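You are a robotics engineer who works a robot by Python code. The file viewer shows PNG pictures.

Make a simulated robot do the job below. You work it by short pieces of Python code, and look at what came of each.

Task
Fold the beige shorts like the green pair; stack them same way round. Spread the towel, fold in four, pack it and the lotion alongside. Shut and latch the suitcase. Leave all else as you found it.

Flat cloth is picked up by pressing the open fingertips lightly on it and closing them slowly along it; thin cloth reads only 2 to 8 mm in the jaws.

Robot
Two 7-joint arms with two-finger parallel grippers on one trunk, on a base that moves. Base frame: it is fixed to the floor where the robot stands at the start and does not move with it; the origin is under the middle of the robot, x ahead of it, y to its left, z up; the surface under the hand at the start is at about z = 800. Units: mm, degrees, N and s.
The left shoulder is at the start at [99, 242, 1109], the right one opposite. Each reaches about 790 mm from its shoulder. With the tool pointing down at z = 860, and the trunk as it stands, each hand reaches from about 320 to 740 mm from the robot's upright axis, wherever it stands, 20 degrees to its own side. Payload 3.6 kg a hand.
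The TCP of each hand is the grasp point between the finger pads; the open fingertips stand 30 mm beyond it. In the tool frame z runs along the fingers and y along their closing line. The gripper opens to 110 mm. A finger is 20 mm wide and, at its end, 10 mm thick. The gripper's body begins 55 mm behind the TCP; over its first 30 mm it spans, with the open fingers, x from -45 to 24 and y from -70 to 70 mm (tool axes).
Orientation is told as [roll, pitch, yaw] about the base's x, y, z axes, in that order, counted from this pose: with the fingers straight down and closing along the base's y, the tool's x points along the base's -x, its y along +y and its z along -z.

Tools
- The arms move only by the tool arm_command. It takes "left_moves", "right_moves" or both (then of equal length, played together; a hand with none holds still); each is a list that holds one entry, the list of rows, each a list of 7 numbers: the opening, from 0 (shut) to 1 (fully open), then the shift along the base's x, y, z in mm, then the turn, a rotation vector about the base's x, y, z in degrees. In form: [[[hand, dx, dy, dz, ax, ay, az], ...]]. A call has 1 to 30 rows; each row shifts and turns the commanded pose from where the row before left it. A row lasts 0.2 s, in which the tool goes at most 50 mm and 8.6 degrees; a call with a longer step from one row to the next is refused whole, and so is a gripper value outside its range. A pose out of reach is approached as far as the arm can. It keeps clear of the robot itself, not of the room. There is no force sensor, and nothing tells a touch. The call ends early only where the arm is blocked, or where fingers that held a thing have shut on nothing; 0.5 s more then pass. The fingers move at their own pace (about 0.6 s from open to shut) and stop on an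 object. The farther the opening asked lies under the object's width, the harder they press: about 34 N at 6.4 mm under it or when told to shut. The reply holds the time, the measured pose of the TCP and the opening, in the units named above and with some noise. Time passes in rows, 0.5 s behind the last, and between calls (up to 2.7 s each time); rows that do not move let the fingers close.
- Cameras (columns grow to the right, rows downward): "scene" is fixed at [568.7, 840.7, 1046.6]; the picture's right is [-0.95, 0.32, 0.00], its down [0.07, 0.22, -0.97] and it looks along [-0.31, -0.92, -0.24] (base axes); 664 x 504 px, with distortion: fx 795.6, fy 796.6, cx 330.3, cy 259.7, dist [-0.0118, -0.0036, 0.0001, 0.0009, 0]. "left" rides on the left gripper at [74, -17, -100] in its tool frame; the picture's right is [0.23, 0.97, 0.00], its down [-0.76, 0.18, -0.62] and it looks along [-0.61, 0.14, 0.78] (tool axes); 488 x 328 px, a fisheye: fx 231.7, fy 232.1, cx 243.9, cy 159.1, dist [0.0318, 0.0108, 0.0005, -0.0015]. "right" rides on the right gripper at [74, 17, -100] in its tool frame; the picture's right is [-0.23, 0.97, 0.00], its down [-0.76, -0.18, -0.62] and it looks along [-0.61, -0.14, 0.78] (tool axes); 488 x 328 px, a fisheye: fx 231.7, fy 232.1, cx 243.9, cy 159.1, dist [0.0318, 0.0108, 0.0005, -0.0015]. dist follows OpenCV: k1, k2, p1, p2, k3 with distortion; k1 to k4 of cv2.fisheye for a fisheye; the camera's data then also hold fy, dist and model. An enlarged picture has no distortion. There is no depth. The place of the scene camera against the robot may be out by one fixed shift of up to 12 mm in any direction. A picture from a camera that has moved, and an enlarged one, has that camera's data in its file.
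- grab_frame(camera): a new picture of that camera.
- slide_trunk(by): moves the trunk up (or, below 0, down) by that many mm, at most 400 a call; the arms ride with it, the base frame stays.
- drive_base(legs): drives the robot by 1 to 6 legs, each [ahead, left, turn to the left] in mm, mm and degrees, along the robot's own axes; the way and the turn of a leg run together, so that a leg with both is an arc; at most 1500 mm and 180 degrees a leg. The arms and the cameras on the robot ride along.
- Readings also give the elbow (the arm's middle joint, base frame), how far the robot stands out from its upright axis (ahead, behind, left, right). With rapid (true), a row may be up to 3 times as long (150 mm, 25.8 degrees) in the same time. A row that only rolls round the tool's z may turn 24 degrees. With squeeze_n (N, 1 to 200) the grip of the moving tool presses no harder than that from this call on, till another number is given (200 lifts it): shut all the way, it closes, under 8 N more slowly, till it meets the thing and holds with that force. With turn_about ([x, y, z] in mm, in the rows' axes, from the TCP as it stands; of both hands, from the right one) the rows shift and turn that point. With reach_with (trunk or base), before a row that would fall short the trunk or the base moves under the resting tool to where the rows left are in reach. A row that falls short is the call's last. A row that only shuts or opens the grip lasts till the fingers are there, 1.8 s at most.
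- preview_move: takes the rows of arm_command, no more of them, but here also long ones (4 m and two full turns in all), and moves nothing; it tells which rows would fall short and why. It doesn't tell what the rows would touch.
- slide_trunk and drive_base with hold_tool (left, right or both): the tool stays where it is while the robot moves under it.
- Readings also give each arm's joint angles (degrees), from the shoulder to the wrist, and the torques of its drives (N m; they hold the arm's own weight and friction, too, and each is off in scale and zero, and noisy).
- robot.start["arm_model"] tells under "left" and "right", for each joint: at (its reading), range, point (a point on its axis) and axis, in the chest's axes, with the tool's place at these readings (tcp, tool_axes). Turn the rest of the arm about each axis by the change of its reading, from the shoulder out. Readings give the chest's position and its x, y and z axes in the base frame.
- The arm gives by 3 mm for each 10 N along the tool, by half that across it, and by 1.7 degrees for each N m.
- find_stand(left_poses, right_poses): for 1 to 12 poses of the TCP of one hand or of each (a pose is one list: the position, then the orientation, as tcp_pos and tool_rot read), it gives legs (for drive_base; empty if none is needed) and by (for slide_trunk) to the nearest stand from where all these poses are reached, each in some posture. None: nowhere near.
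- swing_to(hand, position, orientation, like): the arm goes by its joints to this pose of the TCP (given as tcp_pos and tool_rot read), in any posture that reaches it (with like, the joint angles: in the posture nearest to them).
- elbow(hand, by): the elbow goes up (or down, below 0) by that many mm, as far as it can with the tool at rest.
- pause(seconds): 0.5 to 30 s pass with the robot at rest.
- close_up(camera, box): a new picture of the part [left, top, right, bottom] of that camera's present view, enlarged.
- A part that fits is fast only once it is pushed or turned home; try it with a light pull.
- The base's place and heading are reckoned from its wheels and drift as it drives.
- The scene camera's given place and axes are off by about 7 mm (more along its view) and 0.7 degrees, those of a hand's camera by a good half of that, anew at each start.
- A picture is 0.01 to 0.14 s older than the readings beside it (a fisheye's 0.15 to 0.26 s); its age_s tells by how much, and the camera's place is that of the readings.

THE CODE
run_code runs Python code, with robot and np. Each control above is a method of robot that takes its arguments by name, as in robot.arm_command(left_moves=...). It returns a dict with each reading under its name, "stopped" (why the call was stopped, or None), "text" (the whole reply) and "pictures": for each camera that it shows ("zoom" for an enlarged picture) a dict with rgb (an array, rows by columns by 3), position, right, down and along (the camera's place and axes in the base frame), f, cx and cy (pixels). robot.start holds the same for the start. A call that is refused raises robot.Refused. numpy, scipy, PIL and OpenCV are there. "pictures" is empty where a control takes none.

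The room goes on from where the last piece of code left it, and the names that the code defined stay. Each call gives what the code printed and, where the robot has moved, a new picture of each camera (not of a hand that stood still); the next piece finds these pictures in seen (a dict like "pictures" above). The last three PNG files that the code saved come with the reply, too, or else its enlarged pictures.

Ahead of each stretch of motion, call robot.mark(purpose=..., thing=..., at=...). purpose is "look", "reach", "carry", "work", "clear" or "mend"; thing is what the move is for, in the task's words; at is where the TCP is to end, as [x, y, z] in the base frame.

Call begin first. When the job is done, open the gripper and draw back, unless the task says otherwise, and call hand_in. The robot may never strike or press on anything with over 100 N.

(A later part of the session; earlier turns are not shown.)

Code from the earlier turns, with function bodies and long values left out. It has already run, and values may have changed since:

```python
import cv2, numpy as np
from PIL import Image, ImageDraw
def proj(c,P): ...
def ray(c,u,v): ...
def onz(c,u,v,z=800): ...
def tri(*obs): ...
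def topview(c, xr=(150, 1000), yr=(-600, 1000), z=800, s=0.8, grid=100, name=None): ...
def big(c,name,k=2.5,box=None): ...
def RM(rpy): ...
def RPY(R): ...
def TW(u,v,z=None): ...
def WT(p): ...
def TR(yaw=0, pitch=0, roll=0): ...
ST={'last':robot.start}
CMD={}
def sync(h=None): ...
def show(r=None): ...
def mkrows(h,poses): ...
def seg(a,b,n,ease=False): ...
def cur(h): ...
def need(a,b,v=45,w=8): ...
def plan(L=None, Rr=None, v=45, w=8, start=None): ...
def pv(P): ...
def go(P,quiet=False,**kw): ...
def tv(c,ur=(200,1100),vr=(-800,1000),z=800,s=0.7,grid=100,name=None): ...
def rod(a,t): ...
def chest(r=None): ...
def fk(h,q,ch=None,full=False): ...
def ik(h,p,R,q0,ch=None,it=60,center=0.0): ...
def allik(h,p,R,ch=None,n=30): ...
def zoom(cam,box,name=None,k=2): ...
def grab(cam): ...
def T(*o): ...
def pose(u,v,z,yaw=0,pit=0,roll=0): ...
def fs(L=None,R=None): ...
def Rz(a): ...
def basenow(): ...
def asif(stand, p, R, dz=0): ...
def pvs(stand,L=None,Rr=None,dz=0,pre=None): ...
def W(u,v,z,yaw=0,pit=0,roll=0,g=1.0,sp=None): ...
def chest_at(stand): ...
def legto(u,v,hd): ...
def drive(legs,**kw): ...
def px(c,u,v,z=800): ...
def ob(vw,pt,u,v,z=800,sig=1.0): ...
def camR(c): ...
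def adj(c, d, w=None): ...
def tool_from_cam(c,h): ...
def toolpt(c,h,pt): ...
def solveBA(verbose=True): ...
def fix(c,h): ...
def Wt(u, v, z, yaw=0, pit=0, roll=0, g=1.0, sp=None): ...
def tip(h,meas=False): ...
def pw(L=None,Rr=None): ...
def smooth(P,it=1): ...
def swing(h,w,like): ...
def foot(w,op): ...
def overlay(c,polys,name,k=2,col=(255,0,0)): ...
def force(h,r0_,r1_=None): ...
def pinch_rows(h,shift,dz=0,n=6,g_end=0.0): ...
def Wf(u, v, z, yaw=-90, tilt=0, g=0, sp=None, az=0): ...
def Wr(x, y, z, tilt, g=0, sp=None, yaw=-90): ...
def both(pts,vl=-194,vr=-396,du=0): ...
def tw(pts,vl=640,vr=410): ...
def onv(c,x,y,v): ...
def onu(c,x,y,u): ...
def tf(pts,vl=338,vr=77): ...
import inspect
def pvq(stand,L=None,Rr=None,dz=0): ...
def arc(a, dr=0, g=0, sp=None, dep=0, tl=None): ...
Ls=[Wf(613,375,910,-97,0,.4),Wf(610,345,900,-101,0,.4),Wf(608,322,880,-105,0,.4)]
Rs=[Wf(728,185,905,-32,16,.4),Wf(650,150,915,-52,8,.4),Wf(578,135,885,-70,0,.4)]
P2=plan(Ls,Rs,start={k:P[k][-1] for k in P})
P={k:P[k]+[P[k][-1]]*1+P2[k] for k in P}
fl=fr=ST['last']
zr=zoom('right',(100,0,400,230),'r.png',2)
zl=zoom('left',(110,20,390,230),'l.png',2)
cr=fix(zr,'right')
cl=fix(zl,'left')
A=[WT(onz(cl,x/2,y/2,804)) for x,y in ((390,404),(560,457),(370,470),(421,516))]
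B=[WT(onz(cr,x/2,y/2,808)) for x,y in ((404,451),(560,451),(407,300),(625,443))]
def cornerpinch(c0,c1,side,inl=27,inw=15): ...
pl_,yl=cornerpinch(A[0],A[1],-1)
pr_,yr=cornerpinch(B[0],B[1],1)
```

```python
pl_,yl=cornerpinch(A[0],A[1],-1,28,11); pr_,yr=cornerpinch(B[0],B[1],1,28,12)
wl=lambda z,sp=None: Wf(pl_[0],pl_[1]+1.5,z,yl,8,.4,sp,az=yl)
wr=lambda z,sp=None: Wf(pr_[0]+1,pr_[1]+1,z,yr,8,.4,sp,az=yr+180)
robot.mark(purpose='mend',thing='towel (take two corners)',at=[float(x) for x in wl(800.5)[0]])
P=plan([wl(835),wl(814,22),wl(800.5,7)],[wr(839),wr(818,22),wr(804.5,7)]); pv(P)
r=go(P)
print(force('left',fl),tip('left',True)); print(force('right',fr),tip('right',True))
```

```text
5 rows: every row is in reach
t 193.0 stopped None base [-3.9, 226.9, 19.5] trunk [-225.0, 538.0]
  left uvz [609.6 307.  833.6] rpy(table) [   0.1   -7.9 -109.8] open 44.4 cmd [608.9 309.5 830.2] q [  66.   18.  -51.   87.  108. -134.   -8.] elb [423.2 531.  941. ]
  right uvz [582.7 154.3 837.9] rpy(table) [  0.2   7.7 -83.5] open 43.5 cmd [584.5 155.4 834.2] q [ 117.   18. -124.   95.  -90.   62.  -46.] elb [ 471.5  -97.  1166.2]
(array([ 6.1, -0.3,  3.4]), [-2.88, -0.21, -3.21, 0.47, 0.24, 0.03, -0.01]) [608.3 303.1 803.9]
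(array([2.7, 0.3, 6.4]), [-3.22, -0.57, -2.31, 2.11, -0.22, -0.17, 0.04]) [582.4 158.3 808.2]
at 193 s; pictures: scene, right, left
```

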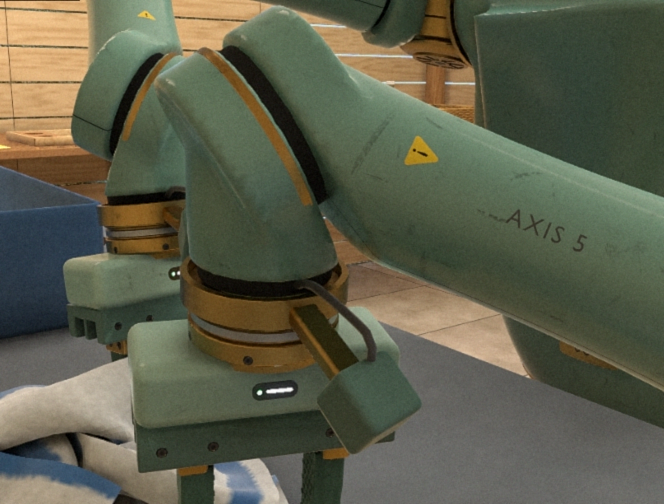

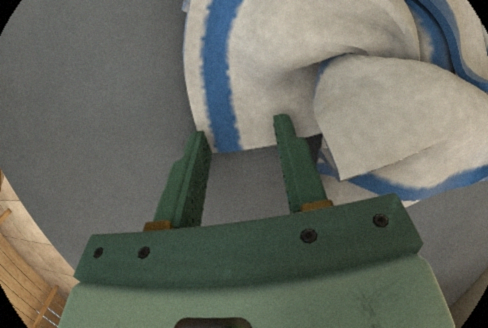

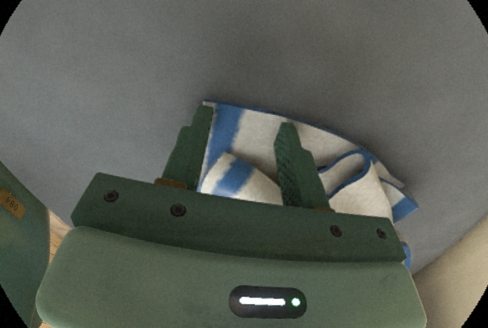

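```python
robot.mark(purpose='mend',thing='towel (pinch two corners)',at=[float(x) for x in CMD['left']['p']])
P={'left':pinch_rows('left',0,-0.5,4)[:-1],'right':pinch_rows('right',0,-0.5,4)[:-1]}
r=go(P)
zl=zoom('left',(150,50,350,200),'l.png',1.5); zr=zoom('right',(140,50,340,200),'r.png',1.5)
```

```text
t 195.8 stopped None base [-3.9, 226.9, 19.5] trunk [-225.0, 538.0]
  left uvz [609.8 306.8 833.6] rpy(table) [   0.2   -8.  -109.7] open 4.5 cmd [608.9 309.5 829.7] q [  66.   18.  -51.   87.  108. -133.   -8.] elb [423.2 531.  941. ]
  right uvz [583.5 154.6 838.6] rpy(table) [  0.6   8.1 -83.3] open 3.6 cmd [584.5 155.4 833.7] q [ 117.   18. -124.   95.  -90.   62.  -46.] elb [ 470.7  -99.2 1165.1]
at 196 s; pictures: scene, right, left, l.png, r.png
```

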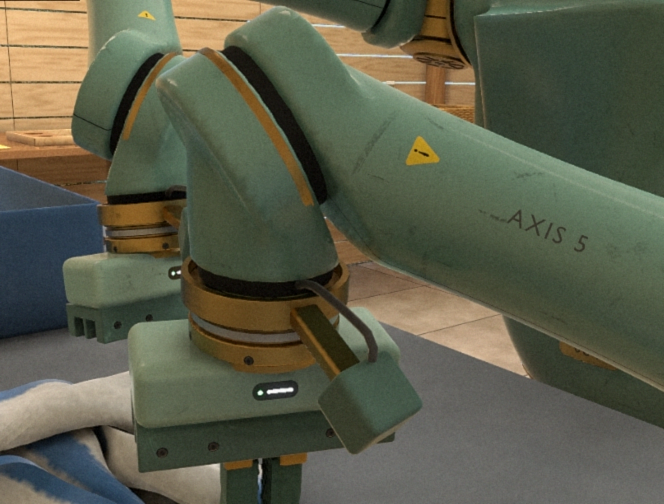

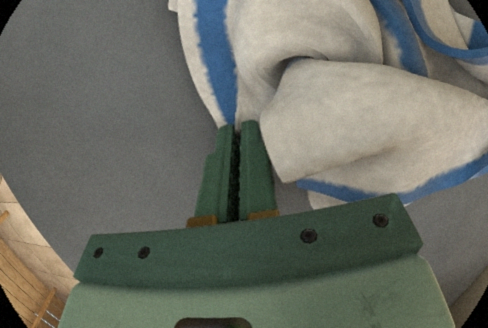

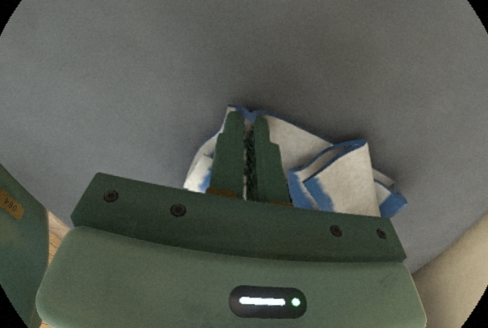

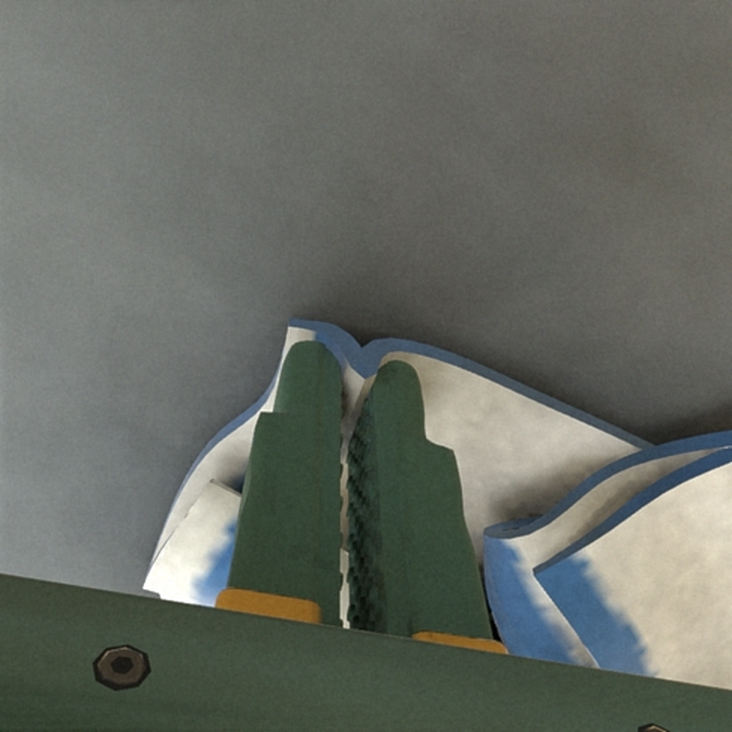

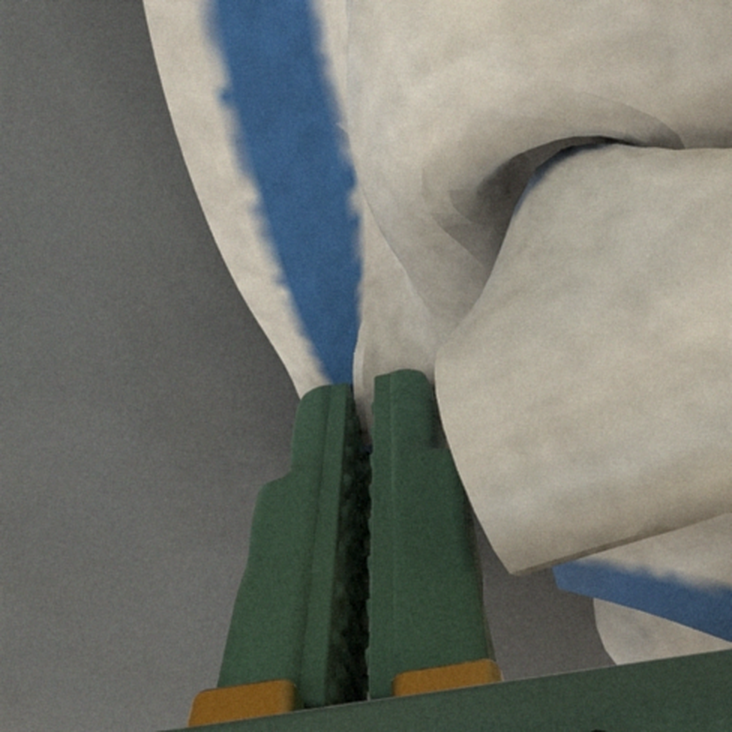

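```python
VC=232; HS=141
robot.mark(purpose='work',thing='towel (spread it by hanging it from two corners)',at=[float(x) for x in Wf(500,VC+HS,1295,-90,45)[0]])
Ls=[Wf(603,312,825,-107,6,0,15,az=-100),Wf(580,360,890,-95,4,0,30),Wf(560,VC+HS,1000,-90,20,0),Wf(500,VC+HS,1295,-90,47,0)]
Rs=[Wf(581,152,829,-85,6,0,15,az=90),Wf(572,106,894,-88,4,0,30),Wf(560,VC-HS,1004,-90,20,0),Wf(500,VC-HS,1299,-90,47,0)]
P=smooth(plan(Ls,Rs,v=42)); pv(P)
r=go(P)
zl=zoom('left',(20,0,468,260),'l.png',2); zr=zoom('right',(20,0,468,260),'r.png',2)
```

```text
16 rows: every row is in reach
t 199.6 stopped None base [-3.9, 226.9, 19.5] trunk [-225.0, 538.0]
  left uvz [ 478.9  370.9 1315.2] rpy(table) [ 46.8   0.1 -89.8] open 4.5 cmd [ 478.1  373.  1315.5] q [ 152.   38.  -72.  111.  150. -137.   36.] elb [ 334.7  626.5 1312.1]
  right uvz [ 477.    89.  1319.1] rpy(table) [ 46.7  -0.1 -90. ] open 3.3 cmd [ 478.1   91.  1319.5] q [ 159.   34.  -80.  109. -123.  127.  -59.] elb [ 321.6 -177.3 1338. ]
at 202 s; pictures: scene, right, left, l.png, r.png
```

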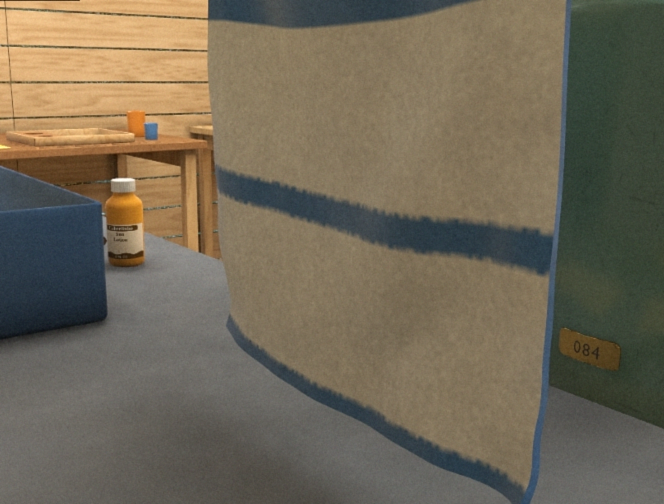

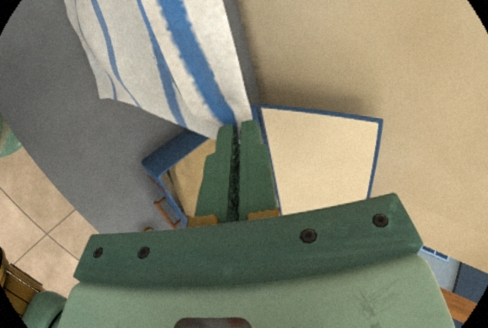

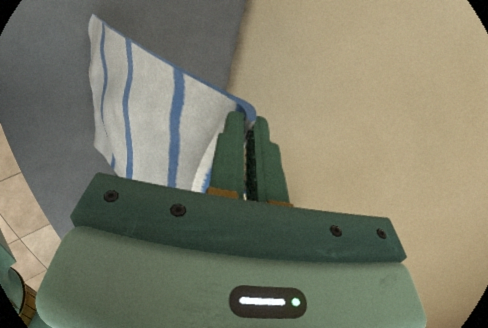

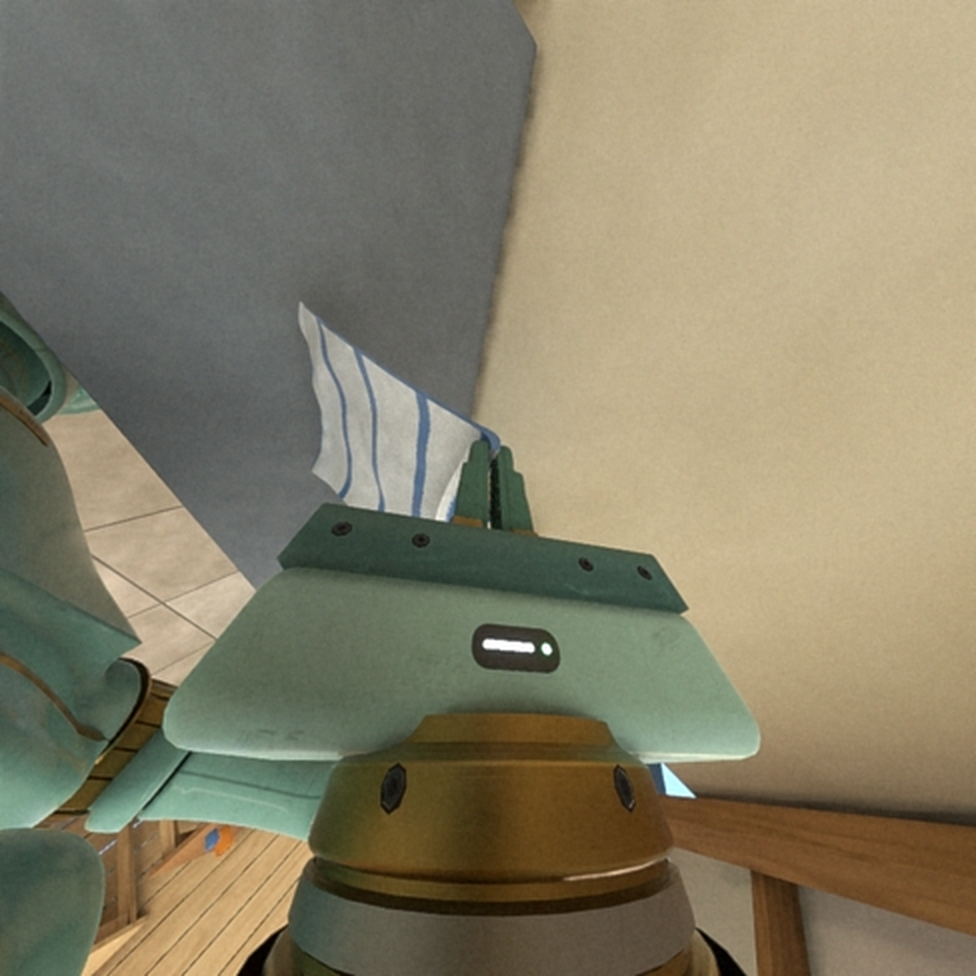

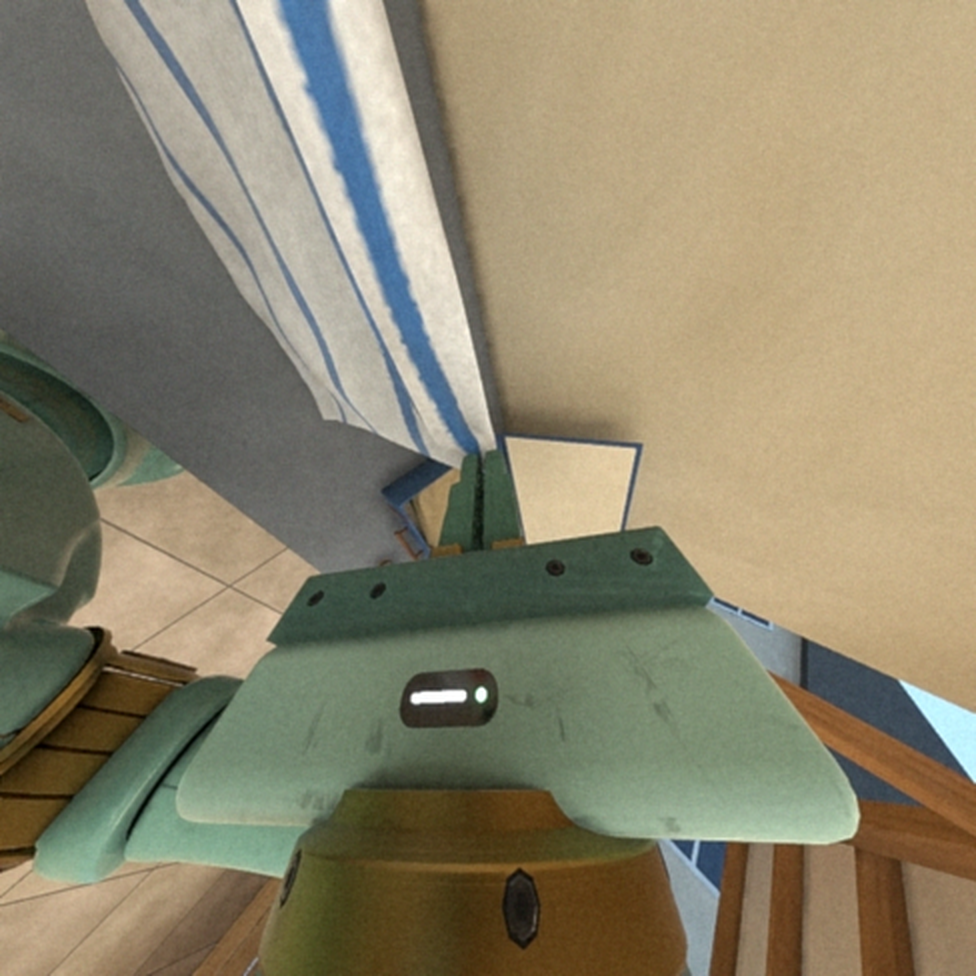

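```python
cl=fix(zl,'left'); cr=fix(zr,'right'); s=grab('scene'); cs=fix(s,'scene')
print(T((cs,228,326),(cr,161,209),(cl,156.5,236)))
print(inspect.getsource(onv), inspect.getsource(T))
print(onv(cs,531,504,385), WT(onz(cl,150,151,845)))
def two(u,z,tl,g=0,sp=None,vc=None,du=0,hs=None):
    vc=VC if vc is None else vc; hs=HS if hs is None else hs
    return Wf(u+du,vc+hs,z,-90,tl,g,sp),Wf(u-du,vc-hs,z+4,-90,tl,g,sp)
pts=[two(430,1278,45,0,25),two(428,1272,45,0,6),two(450,1252,45,0,15),two(500,1234,45,0,18),two(735,1003,35,0,30)]
P=smooth(plan([p[0] for p in pts],[p[1] for p in pts])); pv(P)
```

```text
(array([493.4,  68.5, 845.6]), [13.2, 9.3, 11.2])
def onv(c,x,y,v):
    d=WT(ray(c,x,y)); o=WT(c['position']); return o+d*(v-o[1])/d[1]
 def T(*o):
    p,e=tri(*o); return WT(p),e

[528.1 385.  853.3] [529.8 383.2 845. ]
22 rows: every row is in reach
at 205 s; pictures: scene
```

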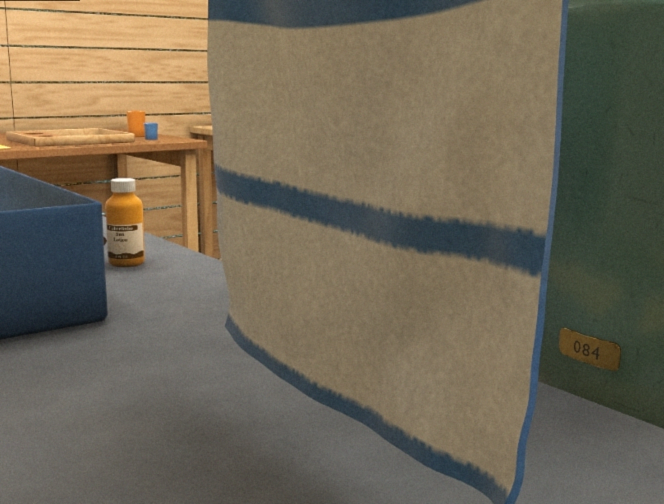

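```python
robot.mark(purpose='work',thing='towel (lay its lower half flat)',at=[float(x) for x in pts[-1][0][0]])
pts=[two(425,1274,45,0,13),two(423,1268,45,0,6),two(450,1250,45,0,15),two(500,1234,45,0,18),two(735,1003,35,0,28)]
P=smooth(plan([p[0] for p in pts],[p[1] for p in pts])); print(len(P['left']))
r=go(P)
zl=zoom('left',(0,0,330,230),'l.png',2); zr=zoom('right',(0,0,330,230),'r.png',2)
```

```text
26
t 210.4 stopped None base [-4.0, 226.9, 19.5] trunk [-225.0, 538.0]
  left uvz [ 717.6  371.1 1027.2] rpy(table) [ 35.6   0.1 -90.1] open 4.5 cmd [ 717.8  373.  1027.6] q [  96.   31.  -67.   94.   90. -110.    1.] elb [ 449.5  593.9 1085.9]
  right uvz [ 715.1   89.7 1031. ] rpy(table) [ 35.2   0.  -90.3] open 3.3 cmd [ 717.8   91.  1031.6] q [ 115.   30.  -93.   93. -139.   93.  -51.] elb [ 451.4 -153.9 1167.2]
at 211 s; pictures: scene, right, left, l.png, r.png
```

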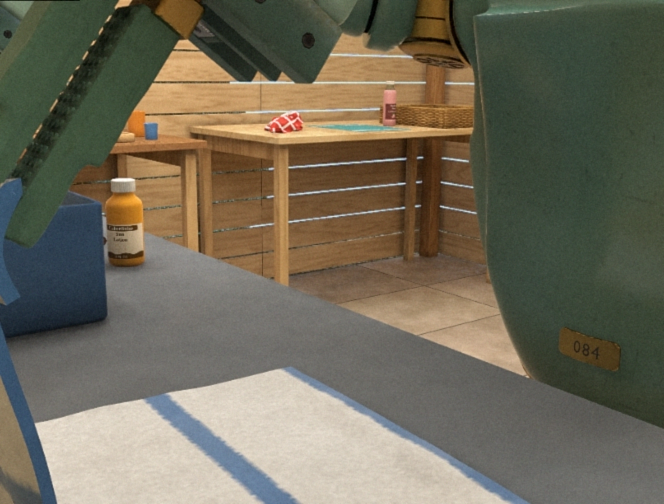

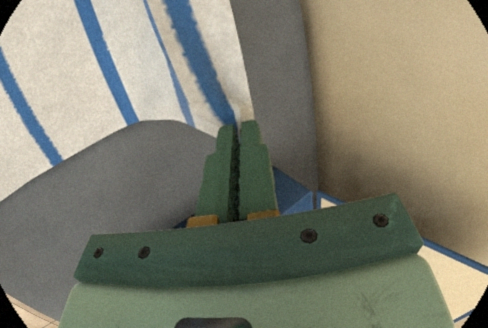

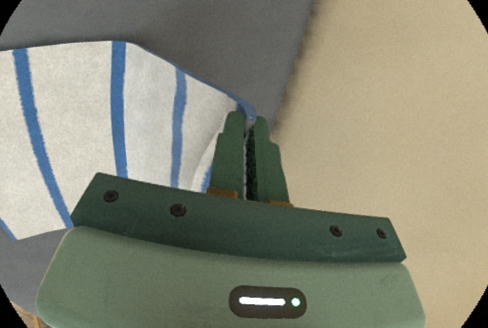

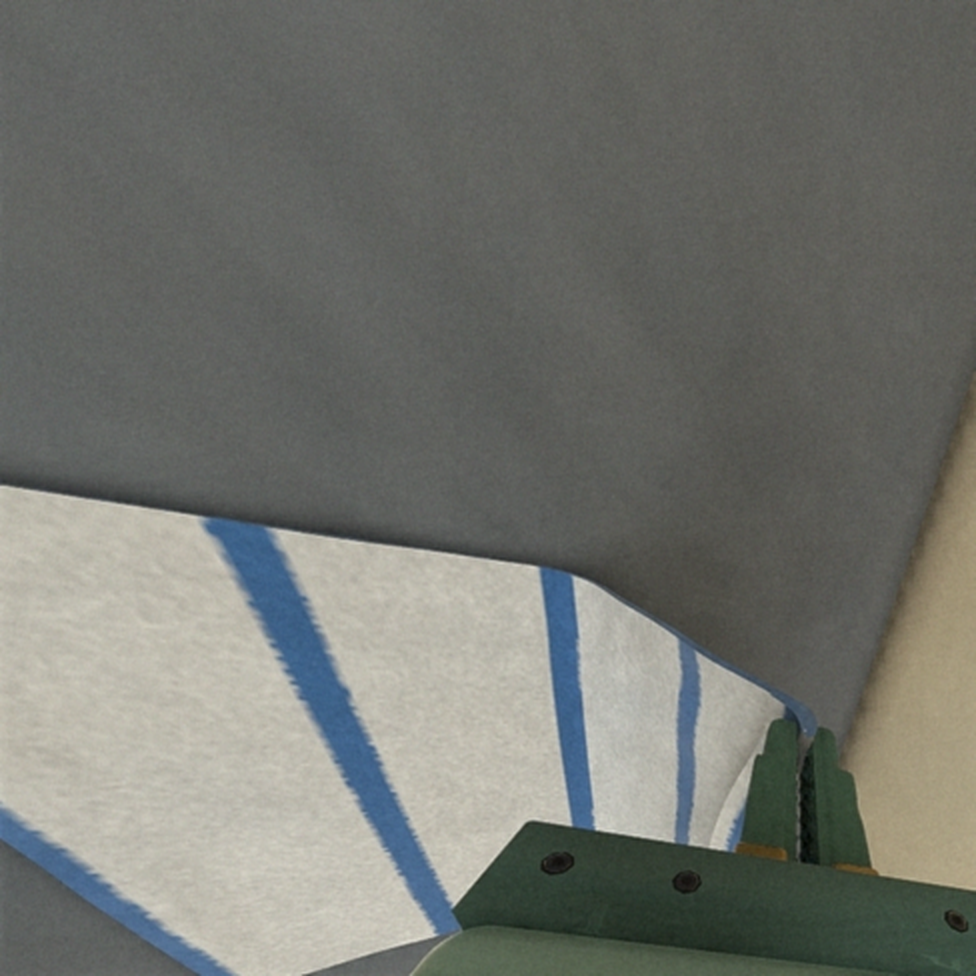

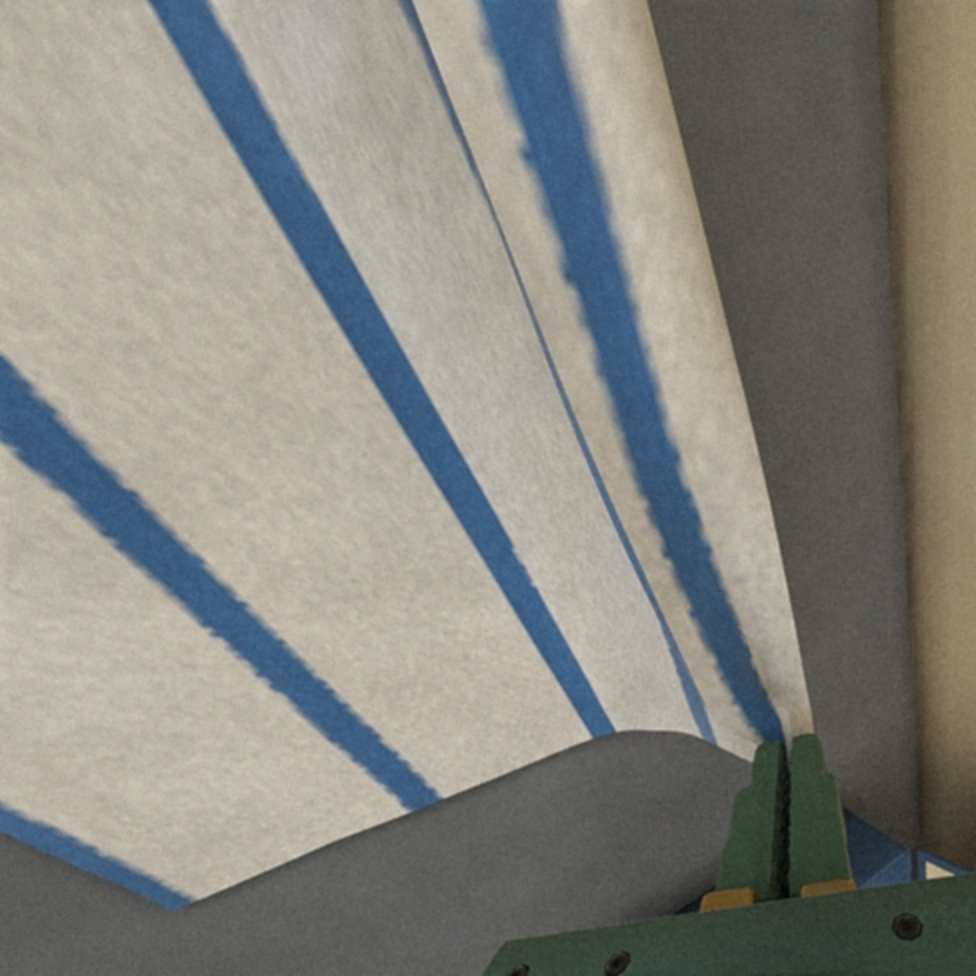

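```python
zl2=zoom('left',(0,20,200,260),None); cl=fix(zl2,'left'); zr2=zoom('right',(0,0,160,230),None); cr=fix(zr2,'right'); cs=fix(seen['scene'],'scene')
tv(cl,(400,760),(20,440),803,2,50,'l.png'); tv(fix(zr,'right'),(400,760),(20,440),807,2,50,'r.png')
print(WT(onz(cs,285,367.5,803)),WT(onz(cs,530,503,803)))
```

```text
[455.   68.2 803. ] [457.6 330.1 803. ]
at 211 s; pictures: l.png, r.png
```

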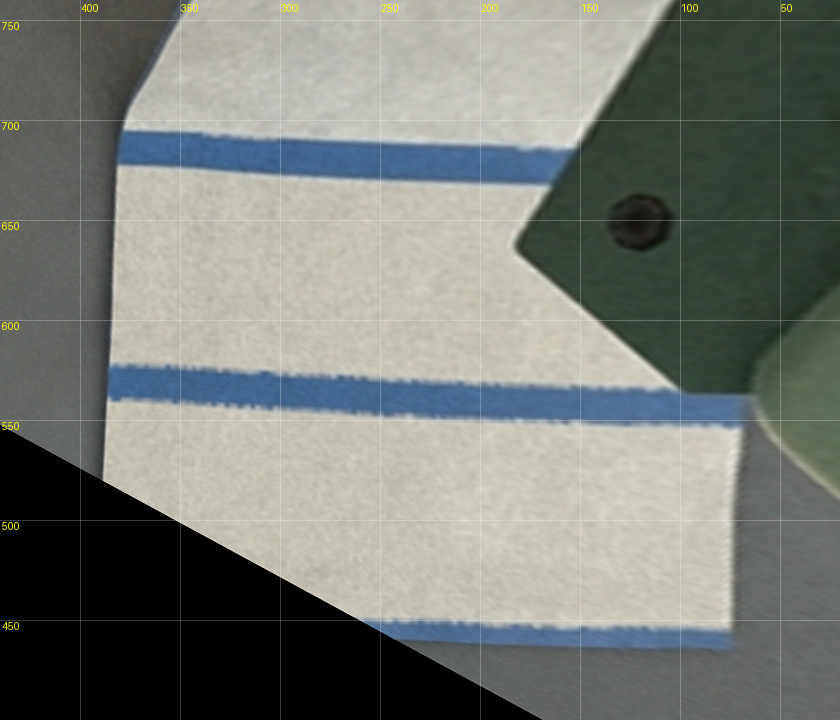

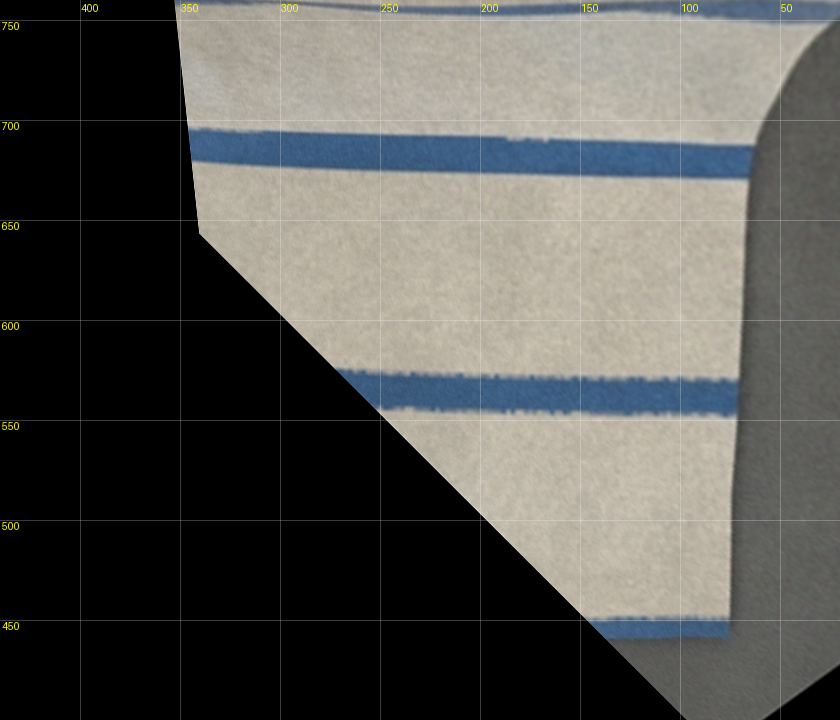

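```python
pts=[two(690,1000,30,0,25,vc=229,du=2,hs=142),two(635,962,22,0,30,vc=229,du=3,hs=143),two(565,893,12,0,30,vc=231,du=4,hs=144),two(515,843,4,0,25,vc=232,du=4.3,hs=144),two(498,828,0,0,15,vc=233,du=4.3,hs=144)]
robot.mark(purpose='work',thing='towel (fold in half)',at=[float(x) for x in pts[-1][0][0]])
P=smooth(plan([p[0] for p in pts],[p[1] for p in pts])); pv(P)
r=go(P); fl=fr=ST['last']
zl=zoom('left',(100,0,400,220),'l.png',2); zr=zoom('right',(80,0,380,220),'r.png',2)
```

```text
14 rows: every row is in reach
t 214.3 stopped None base [-3.9, 226.9, 19.5] trunk [-225.0, 538.0]
  left uvz [502.5 374.6 858.1] rpy(table) [  0.1   0.1 -90.1] open 4.2 cmd [502.3 377.  858. ] q [  85.   42.  -81.  121.  115. -115.   24.] elb [ 406.9  647.9 1037.1]
  right uvz [490.7  87.2 861.5] rpy(table) [ -0.1  -0.2 -89.9] open 3.3 cmd [493.7  89.  862. ] q [ 100.   38.  -98.  122. -128.  100.  -36.] elb [ 435.5 -193.6 1089.8]
at 214 s; pictures: scene, right, left, l.png, r.png
```

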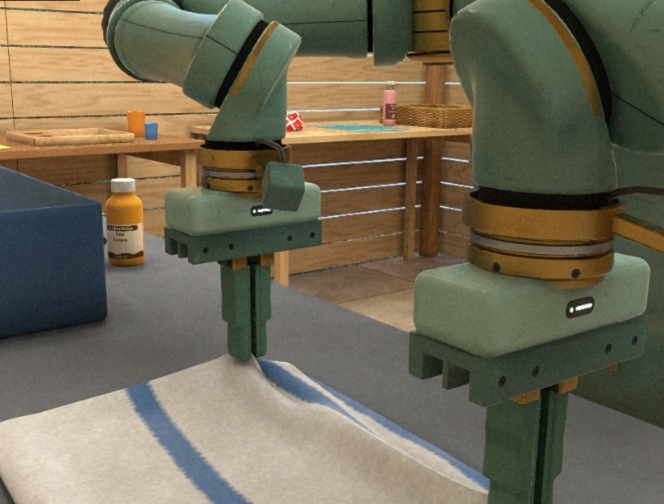

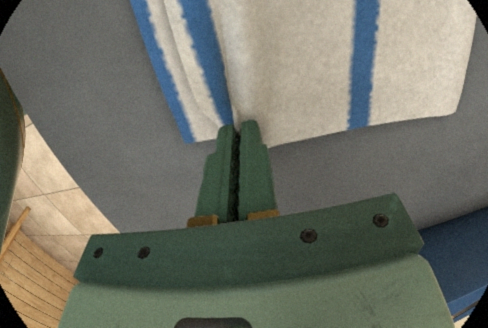

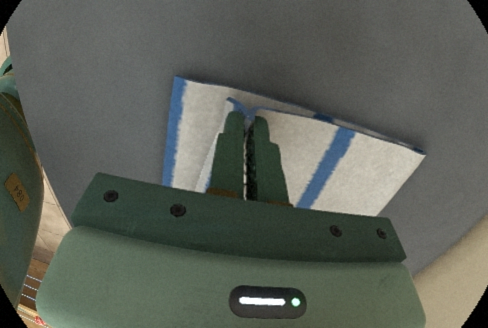

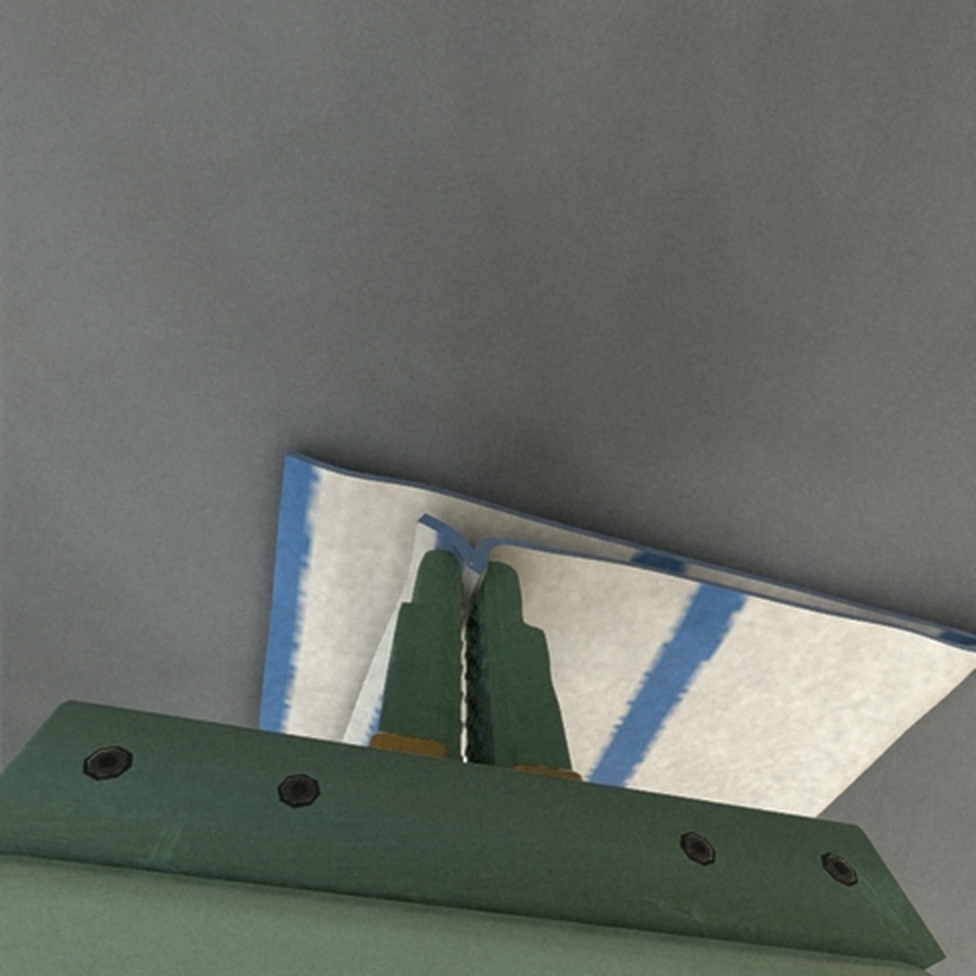

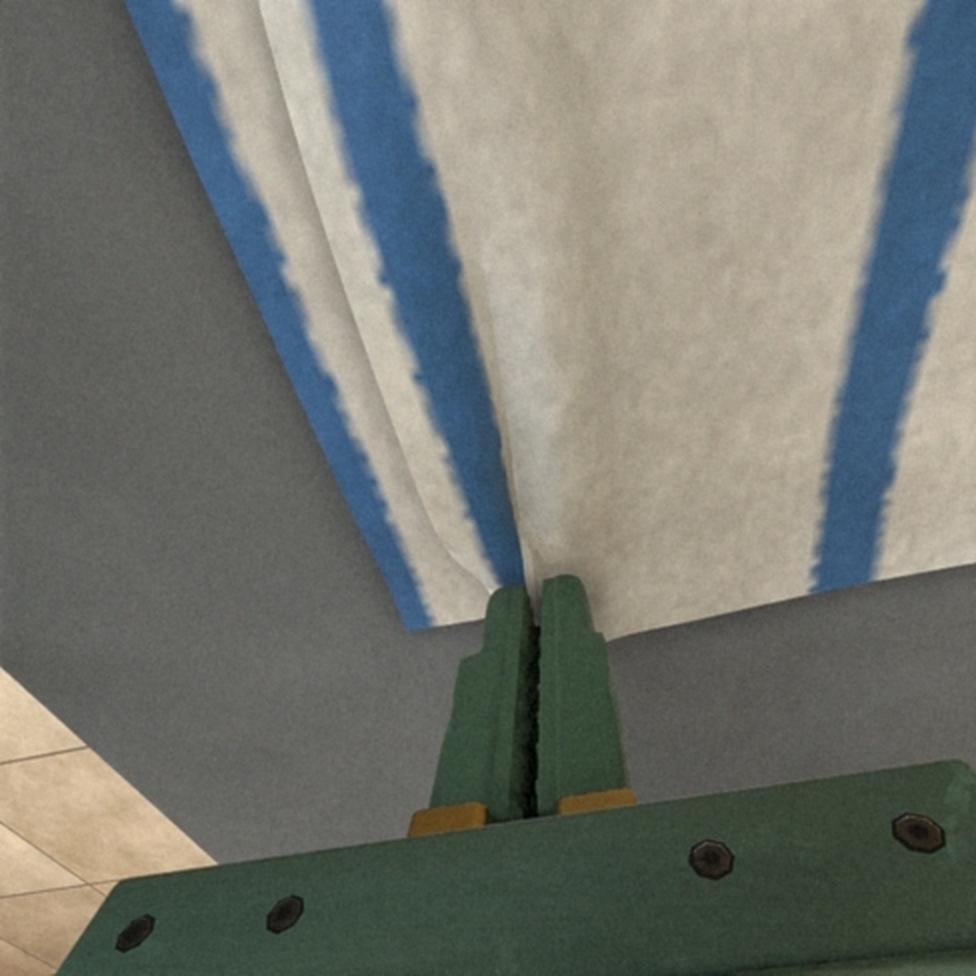

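```python
cl=fix(seen['left'],'left'); cr=fix(seen['right'],'right')
a=tv(cl,(420,720),(250,420),805,3,25); b=tv(cr,(420,720),(40,210),809,3,25)
I=Image.new('RGB',(a.width*2,a.height)); I.paste(a,(0,0)); I.paste(b,(a.width,0)); I.save('tv.png')
```

```text
at 214 s; pictures: tv.png
```

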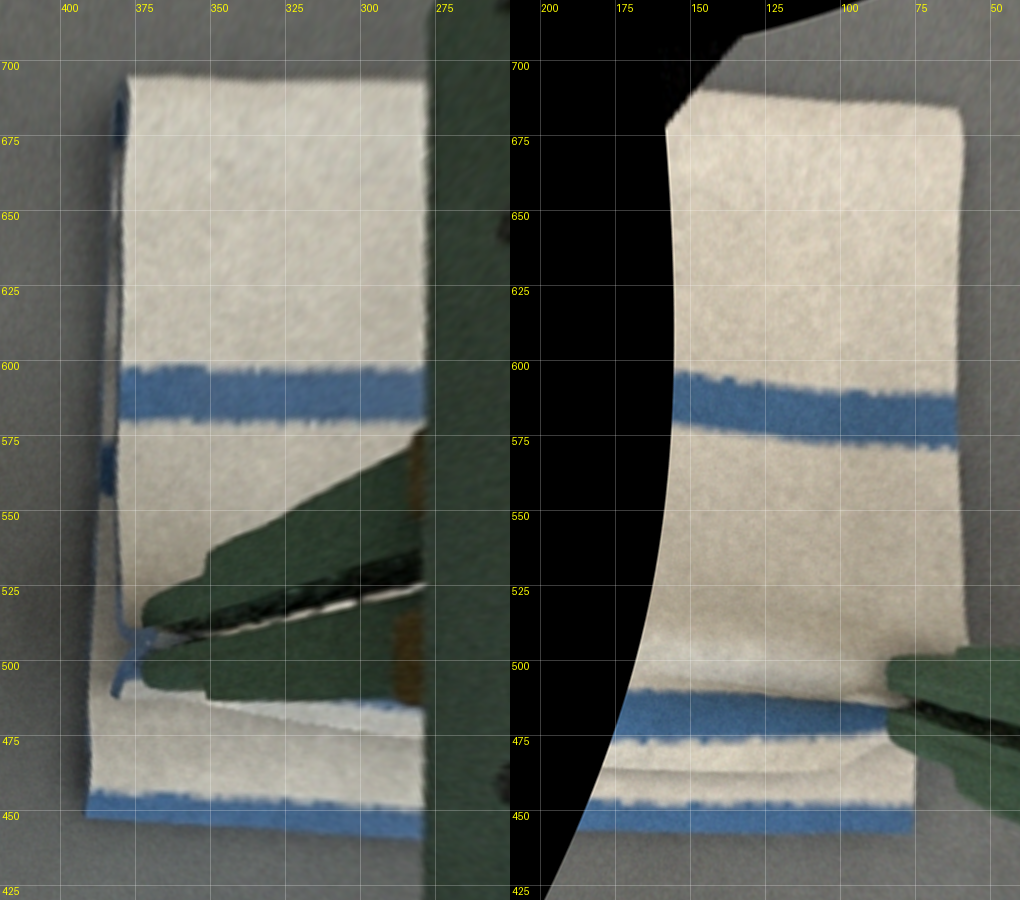

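```python
robot.mark(purpose='work',thing='towel (set the corners down and smooth them)',at=[float(x) for x in Wf(498.5,380,803.5,-90,0)[0]])
Ls=[Wf(499,380,813,-90,0,0,12),Wf(498.5,380,803.5,-90,0,0,6)]; Rs=[Wf(490.5,91,817,-90,0,0,12),Wf(490,91,807.5,-90,0,0,6)]
P=plan(Ls,Rs)
for i in range(1,5):
    t=i/4; g=0.04+0.44*t
    P['left'].append(Wf(498.5-24*t,380,803.5,-90,0,g)); P['right'].append(Wf(490-24*t,91,807.5,-90,0,g))
P['left'].append(P['left'][-1]); P['right'].append(P['right'][-1])
r=go(P,quiet=True); print(force('left',fl)[0],force('right',fr)[0])
robot.mark(purpose='clear',thing='towel',at=[float(x) for x in Wf(490,375,870,-80,0)[0]])
P=plan([Wf(473,380,825,-90,0,.5,22),Wf(490,372,875,-80,0,.6)],[Wf(465,91,829,-90,0,.5,22),Wf(470,105,879,-80,0,.6)])
r=go(P)
```

```text
[ 3.  -0.3  4.6] [3.8 1.2 8.2]
t 217.9 stopped None base [-3.9, 226.9, 19.5] trunk [-225.0, 538.0]
  left uvz [490.1 369.9 904.3] rpy(table) [  0.1   0.3 -80.1] open 65.7 cmd [490. 372. 905.] q [  95.   43.  -84.  124.  124. -116.   39.] elb [ 415.6  647.9 1077. ]
  right uvz [466.9 103.1 908.5] rpy(table) [  0.1  -0.2 -80. ] open 65.7 cmd [470. 105. 909.] q [ 106.   36.  -95.  127. -123.  104.  -42.] elb [ 442.  -184.6 1119. ]
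at 218 s; pictures: scene, right, left
```

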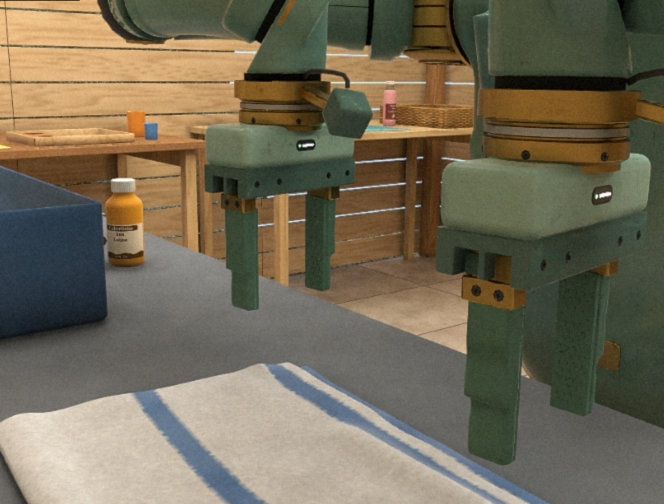

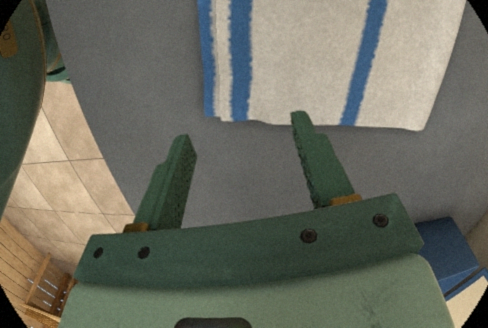

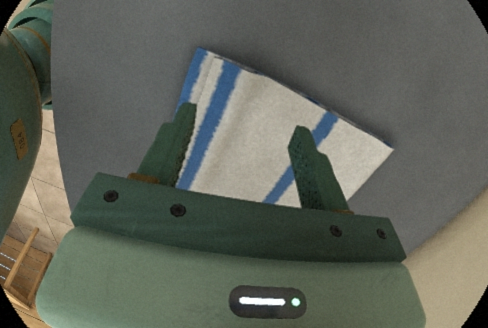

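```python
zl=zoom('left',(150,20,420,220),None); zr=zoom('right',(170,0,480,150),None); cl=fix(zl,'left'); cr=fix(zr,'right')
a=tv(cl,(420,720),(200,420),805,2.4,25); b=tv(cr,(420,720),(40,260),809,2.4,25)
I=Image.new('RGB',(a.width*2,a.height)); I.paste(a,(0,0)); I.paste(b,(a.width,0)); I.save('tv.png')
zs=zoom('scene',(200,340,540,504),'s.png',1.5)
```

```text
at 218 s; pictures: tv.png, s.png
```

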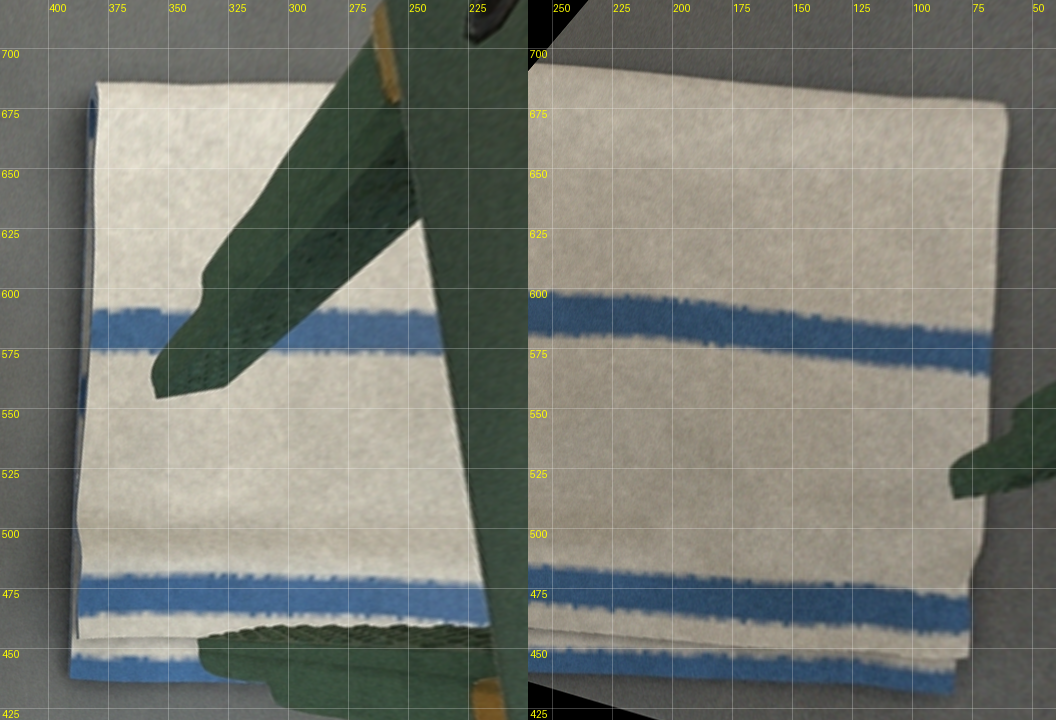

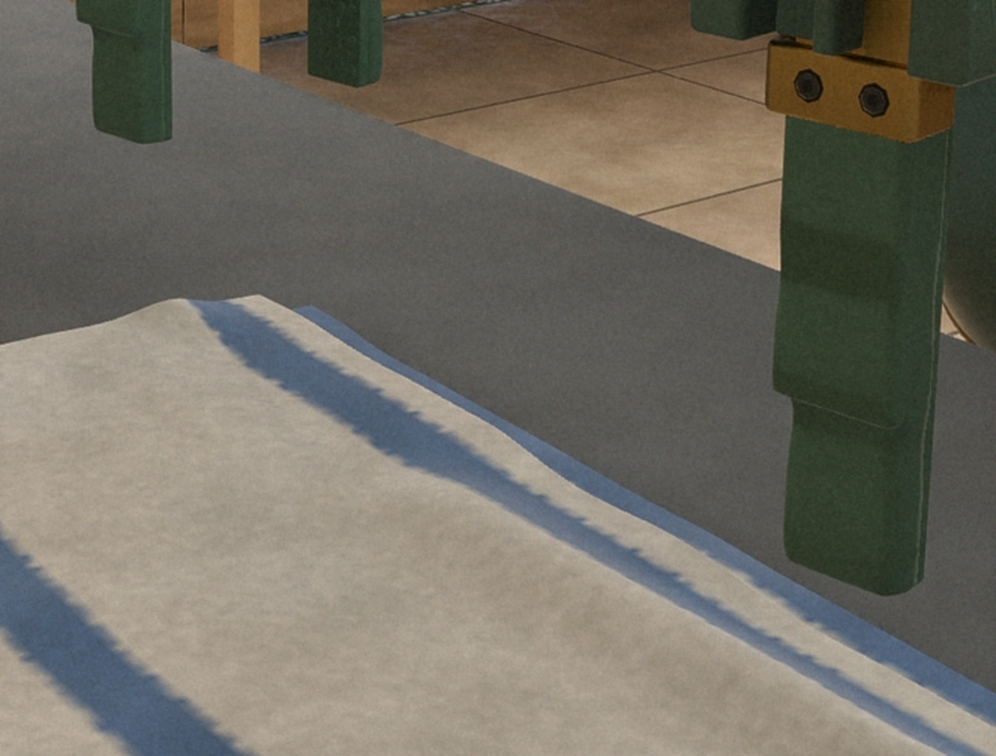

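```python
G=.8; YA=-3
robot.mark(purpose='reach',thing='towel (centre line, for the second fold)',at=[float(x) for x in Wf(675,225,802,YA,5)[0]])
Ls=[Wf(590,330,880,-45,2,.7),Wf(672,232,850,-8,5,G),Wf(675,225,822,YA,5,G,22)]
Rs=[Wf(468,150,880,-45,2,.7),Wf(473,228,854,-8,4,G),Wf(474,235,826,YA,4,G,22)]
P=smooth(plan(Ls,Rs,w=8.3)); pv(P); r=go(P); fl=fr=ST['last']
zl=zoom('left',(100,20,420,260),None); cl=fix(zl,'left'); zr=zoom('right',(70,20,390,260),None); cr=fix(zr,'right')
overlay(cl,foot(Wf(675,223,806,YA,5),88),'l.png'); overlay(cr,foot(Wf(473,234,810,YA,4),88),'r.png')
```

```text
12 rows: every row is in reach
t 221.3 stopped None base [-3.9, 226.9, 19.5] trunk [-225.0, 538.0]
  left uvz [672.8 222.  851.2] rpy(table) [ 0.3 -4.8 -3. ] open 87.9 cmd [672.4 225.  851.9] q [  96.    4.  -91.   62.  111. -100.   86.] elb [ 479.7  449.9 1067.8]
  right uvz [469.6 233.3 855.2] rpy(table) [ 0.3 -4.  -3.1] open 88.5 cmd [471.9 235.  855.9] q [ 107.    9. -105.  111. -122.   90. -101.] elb [ 483.5  -44.4 1120.9]
at 221 s; pictures: scene, right, left, l.png, r.png
```

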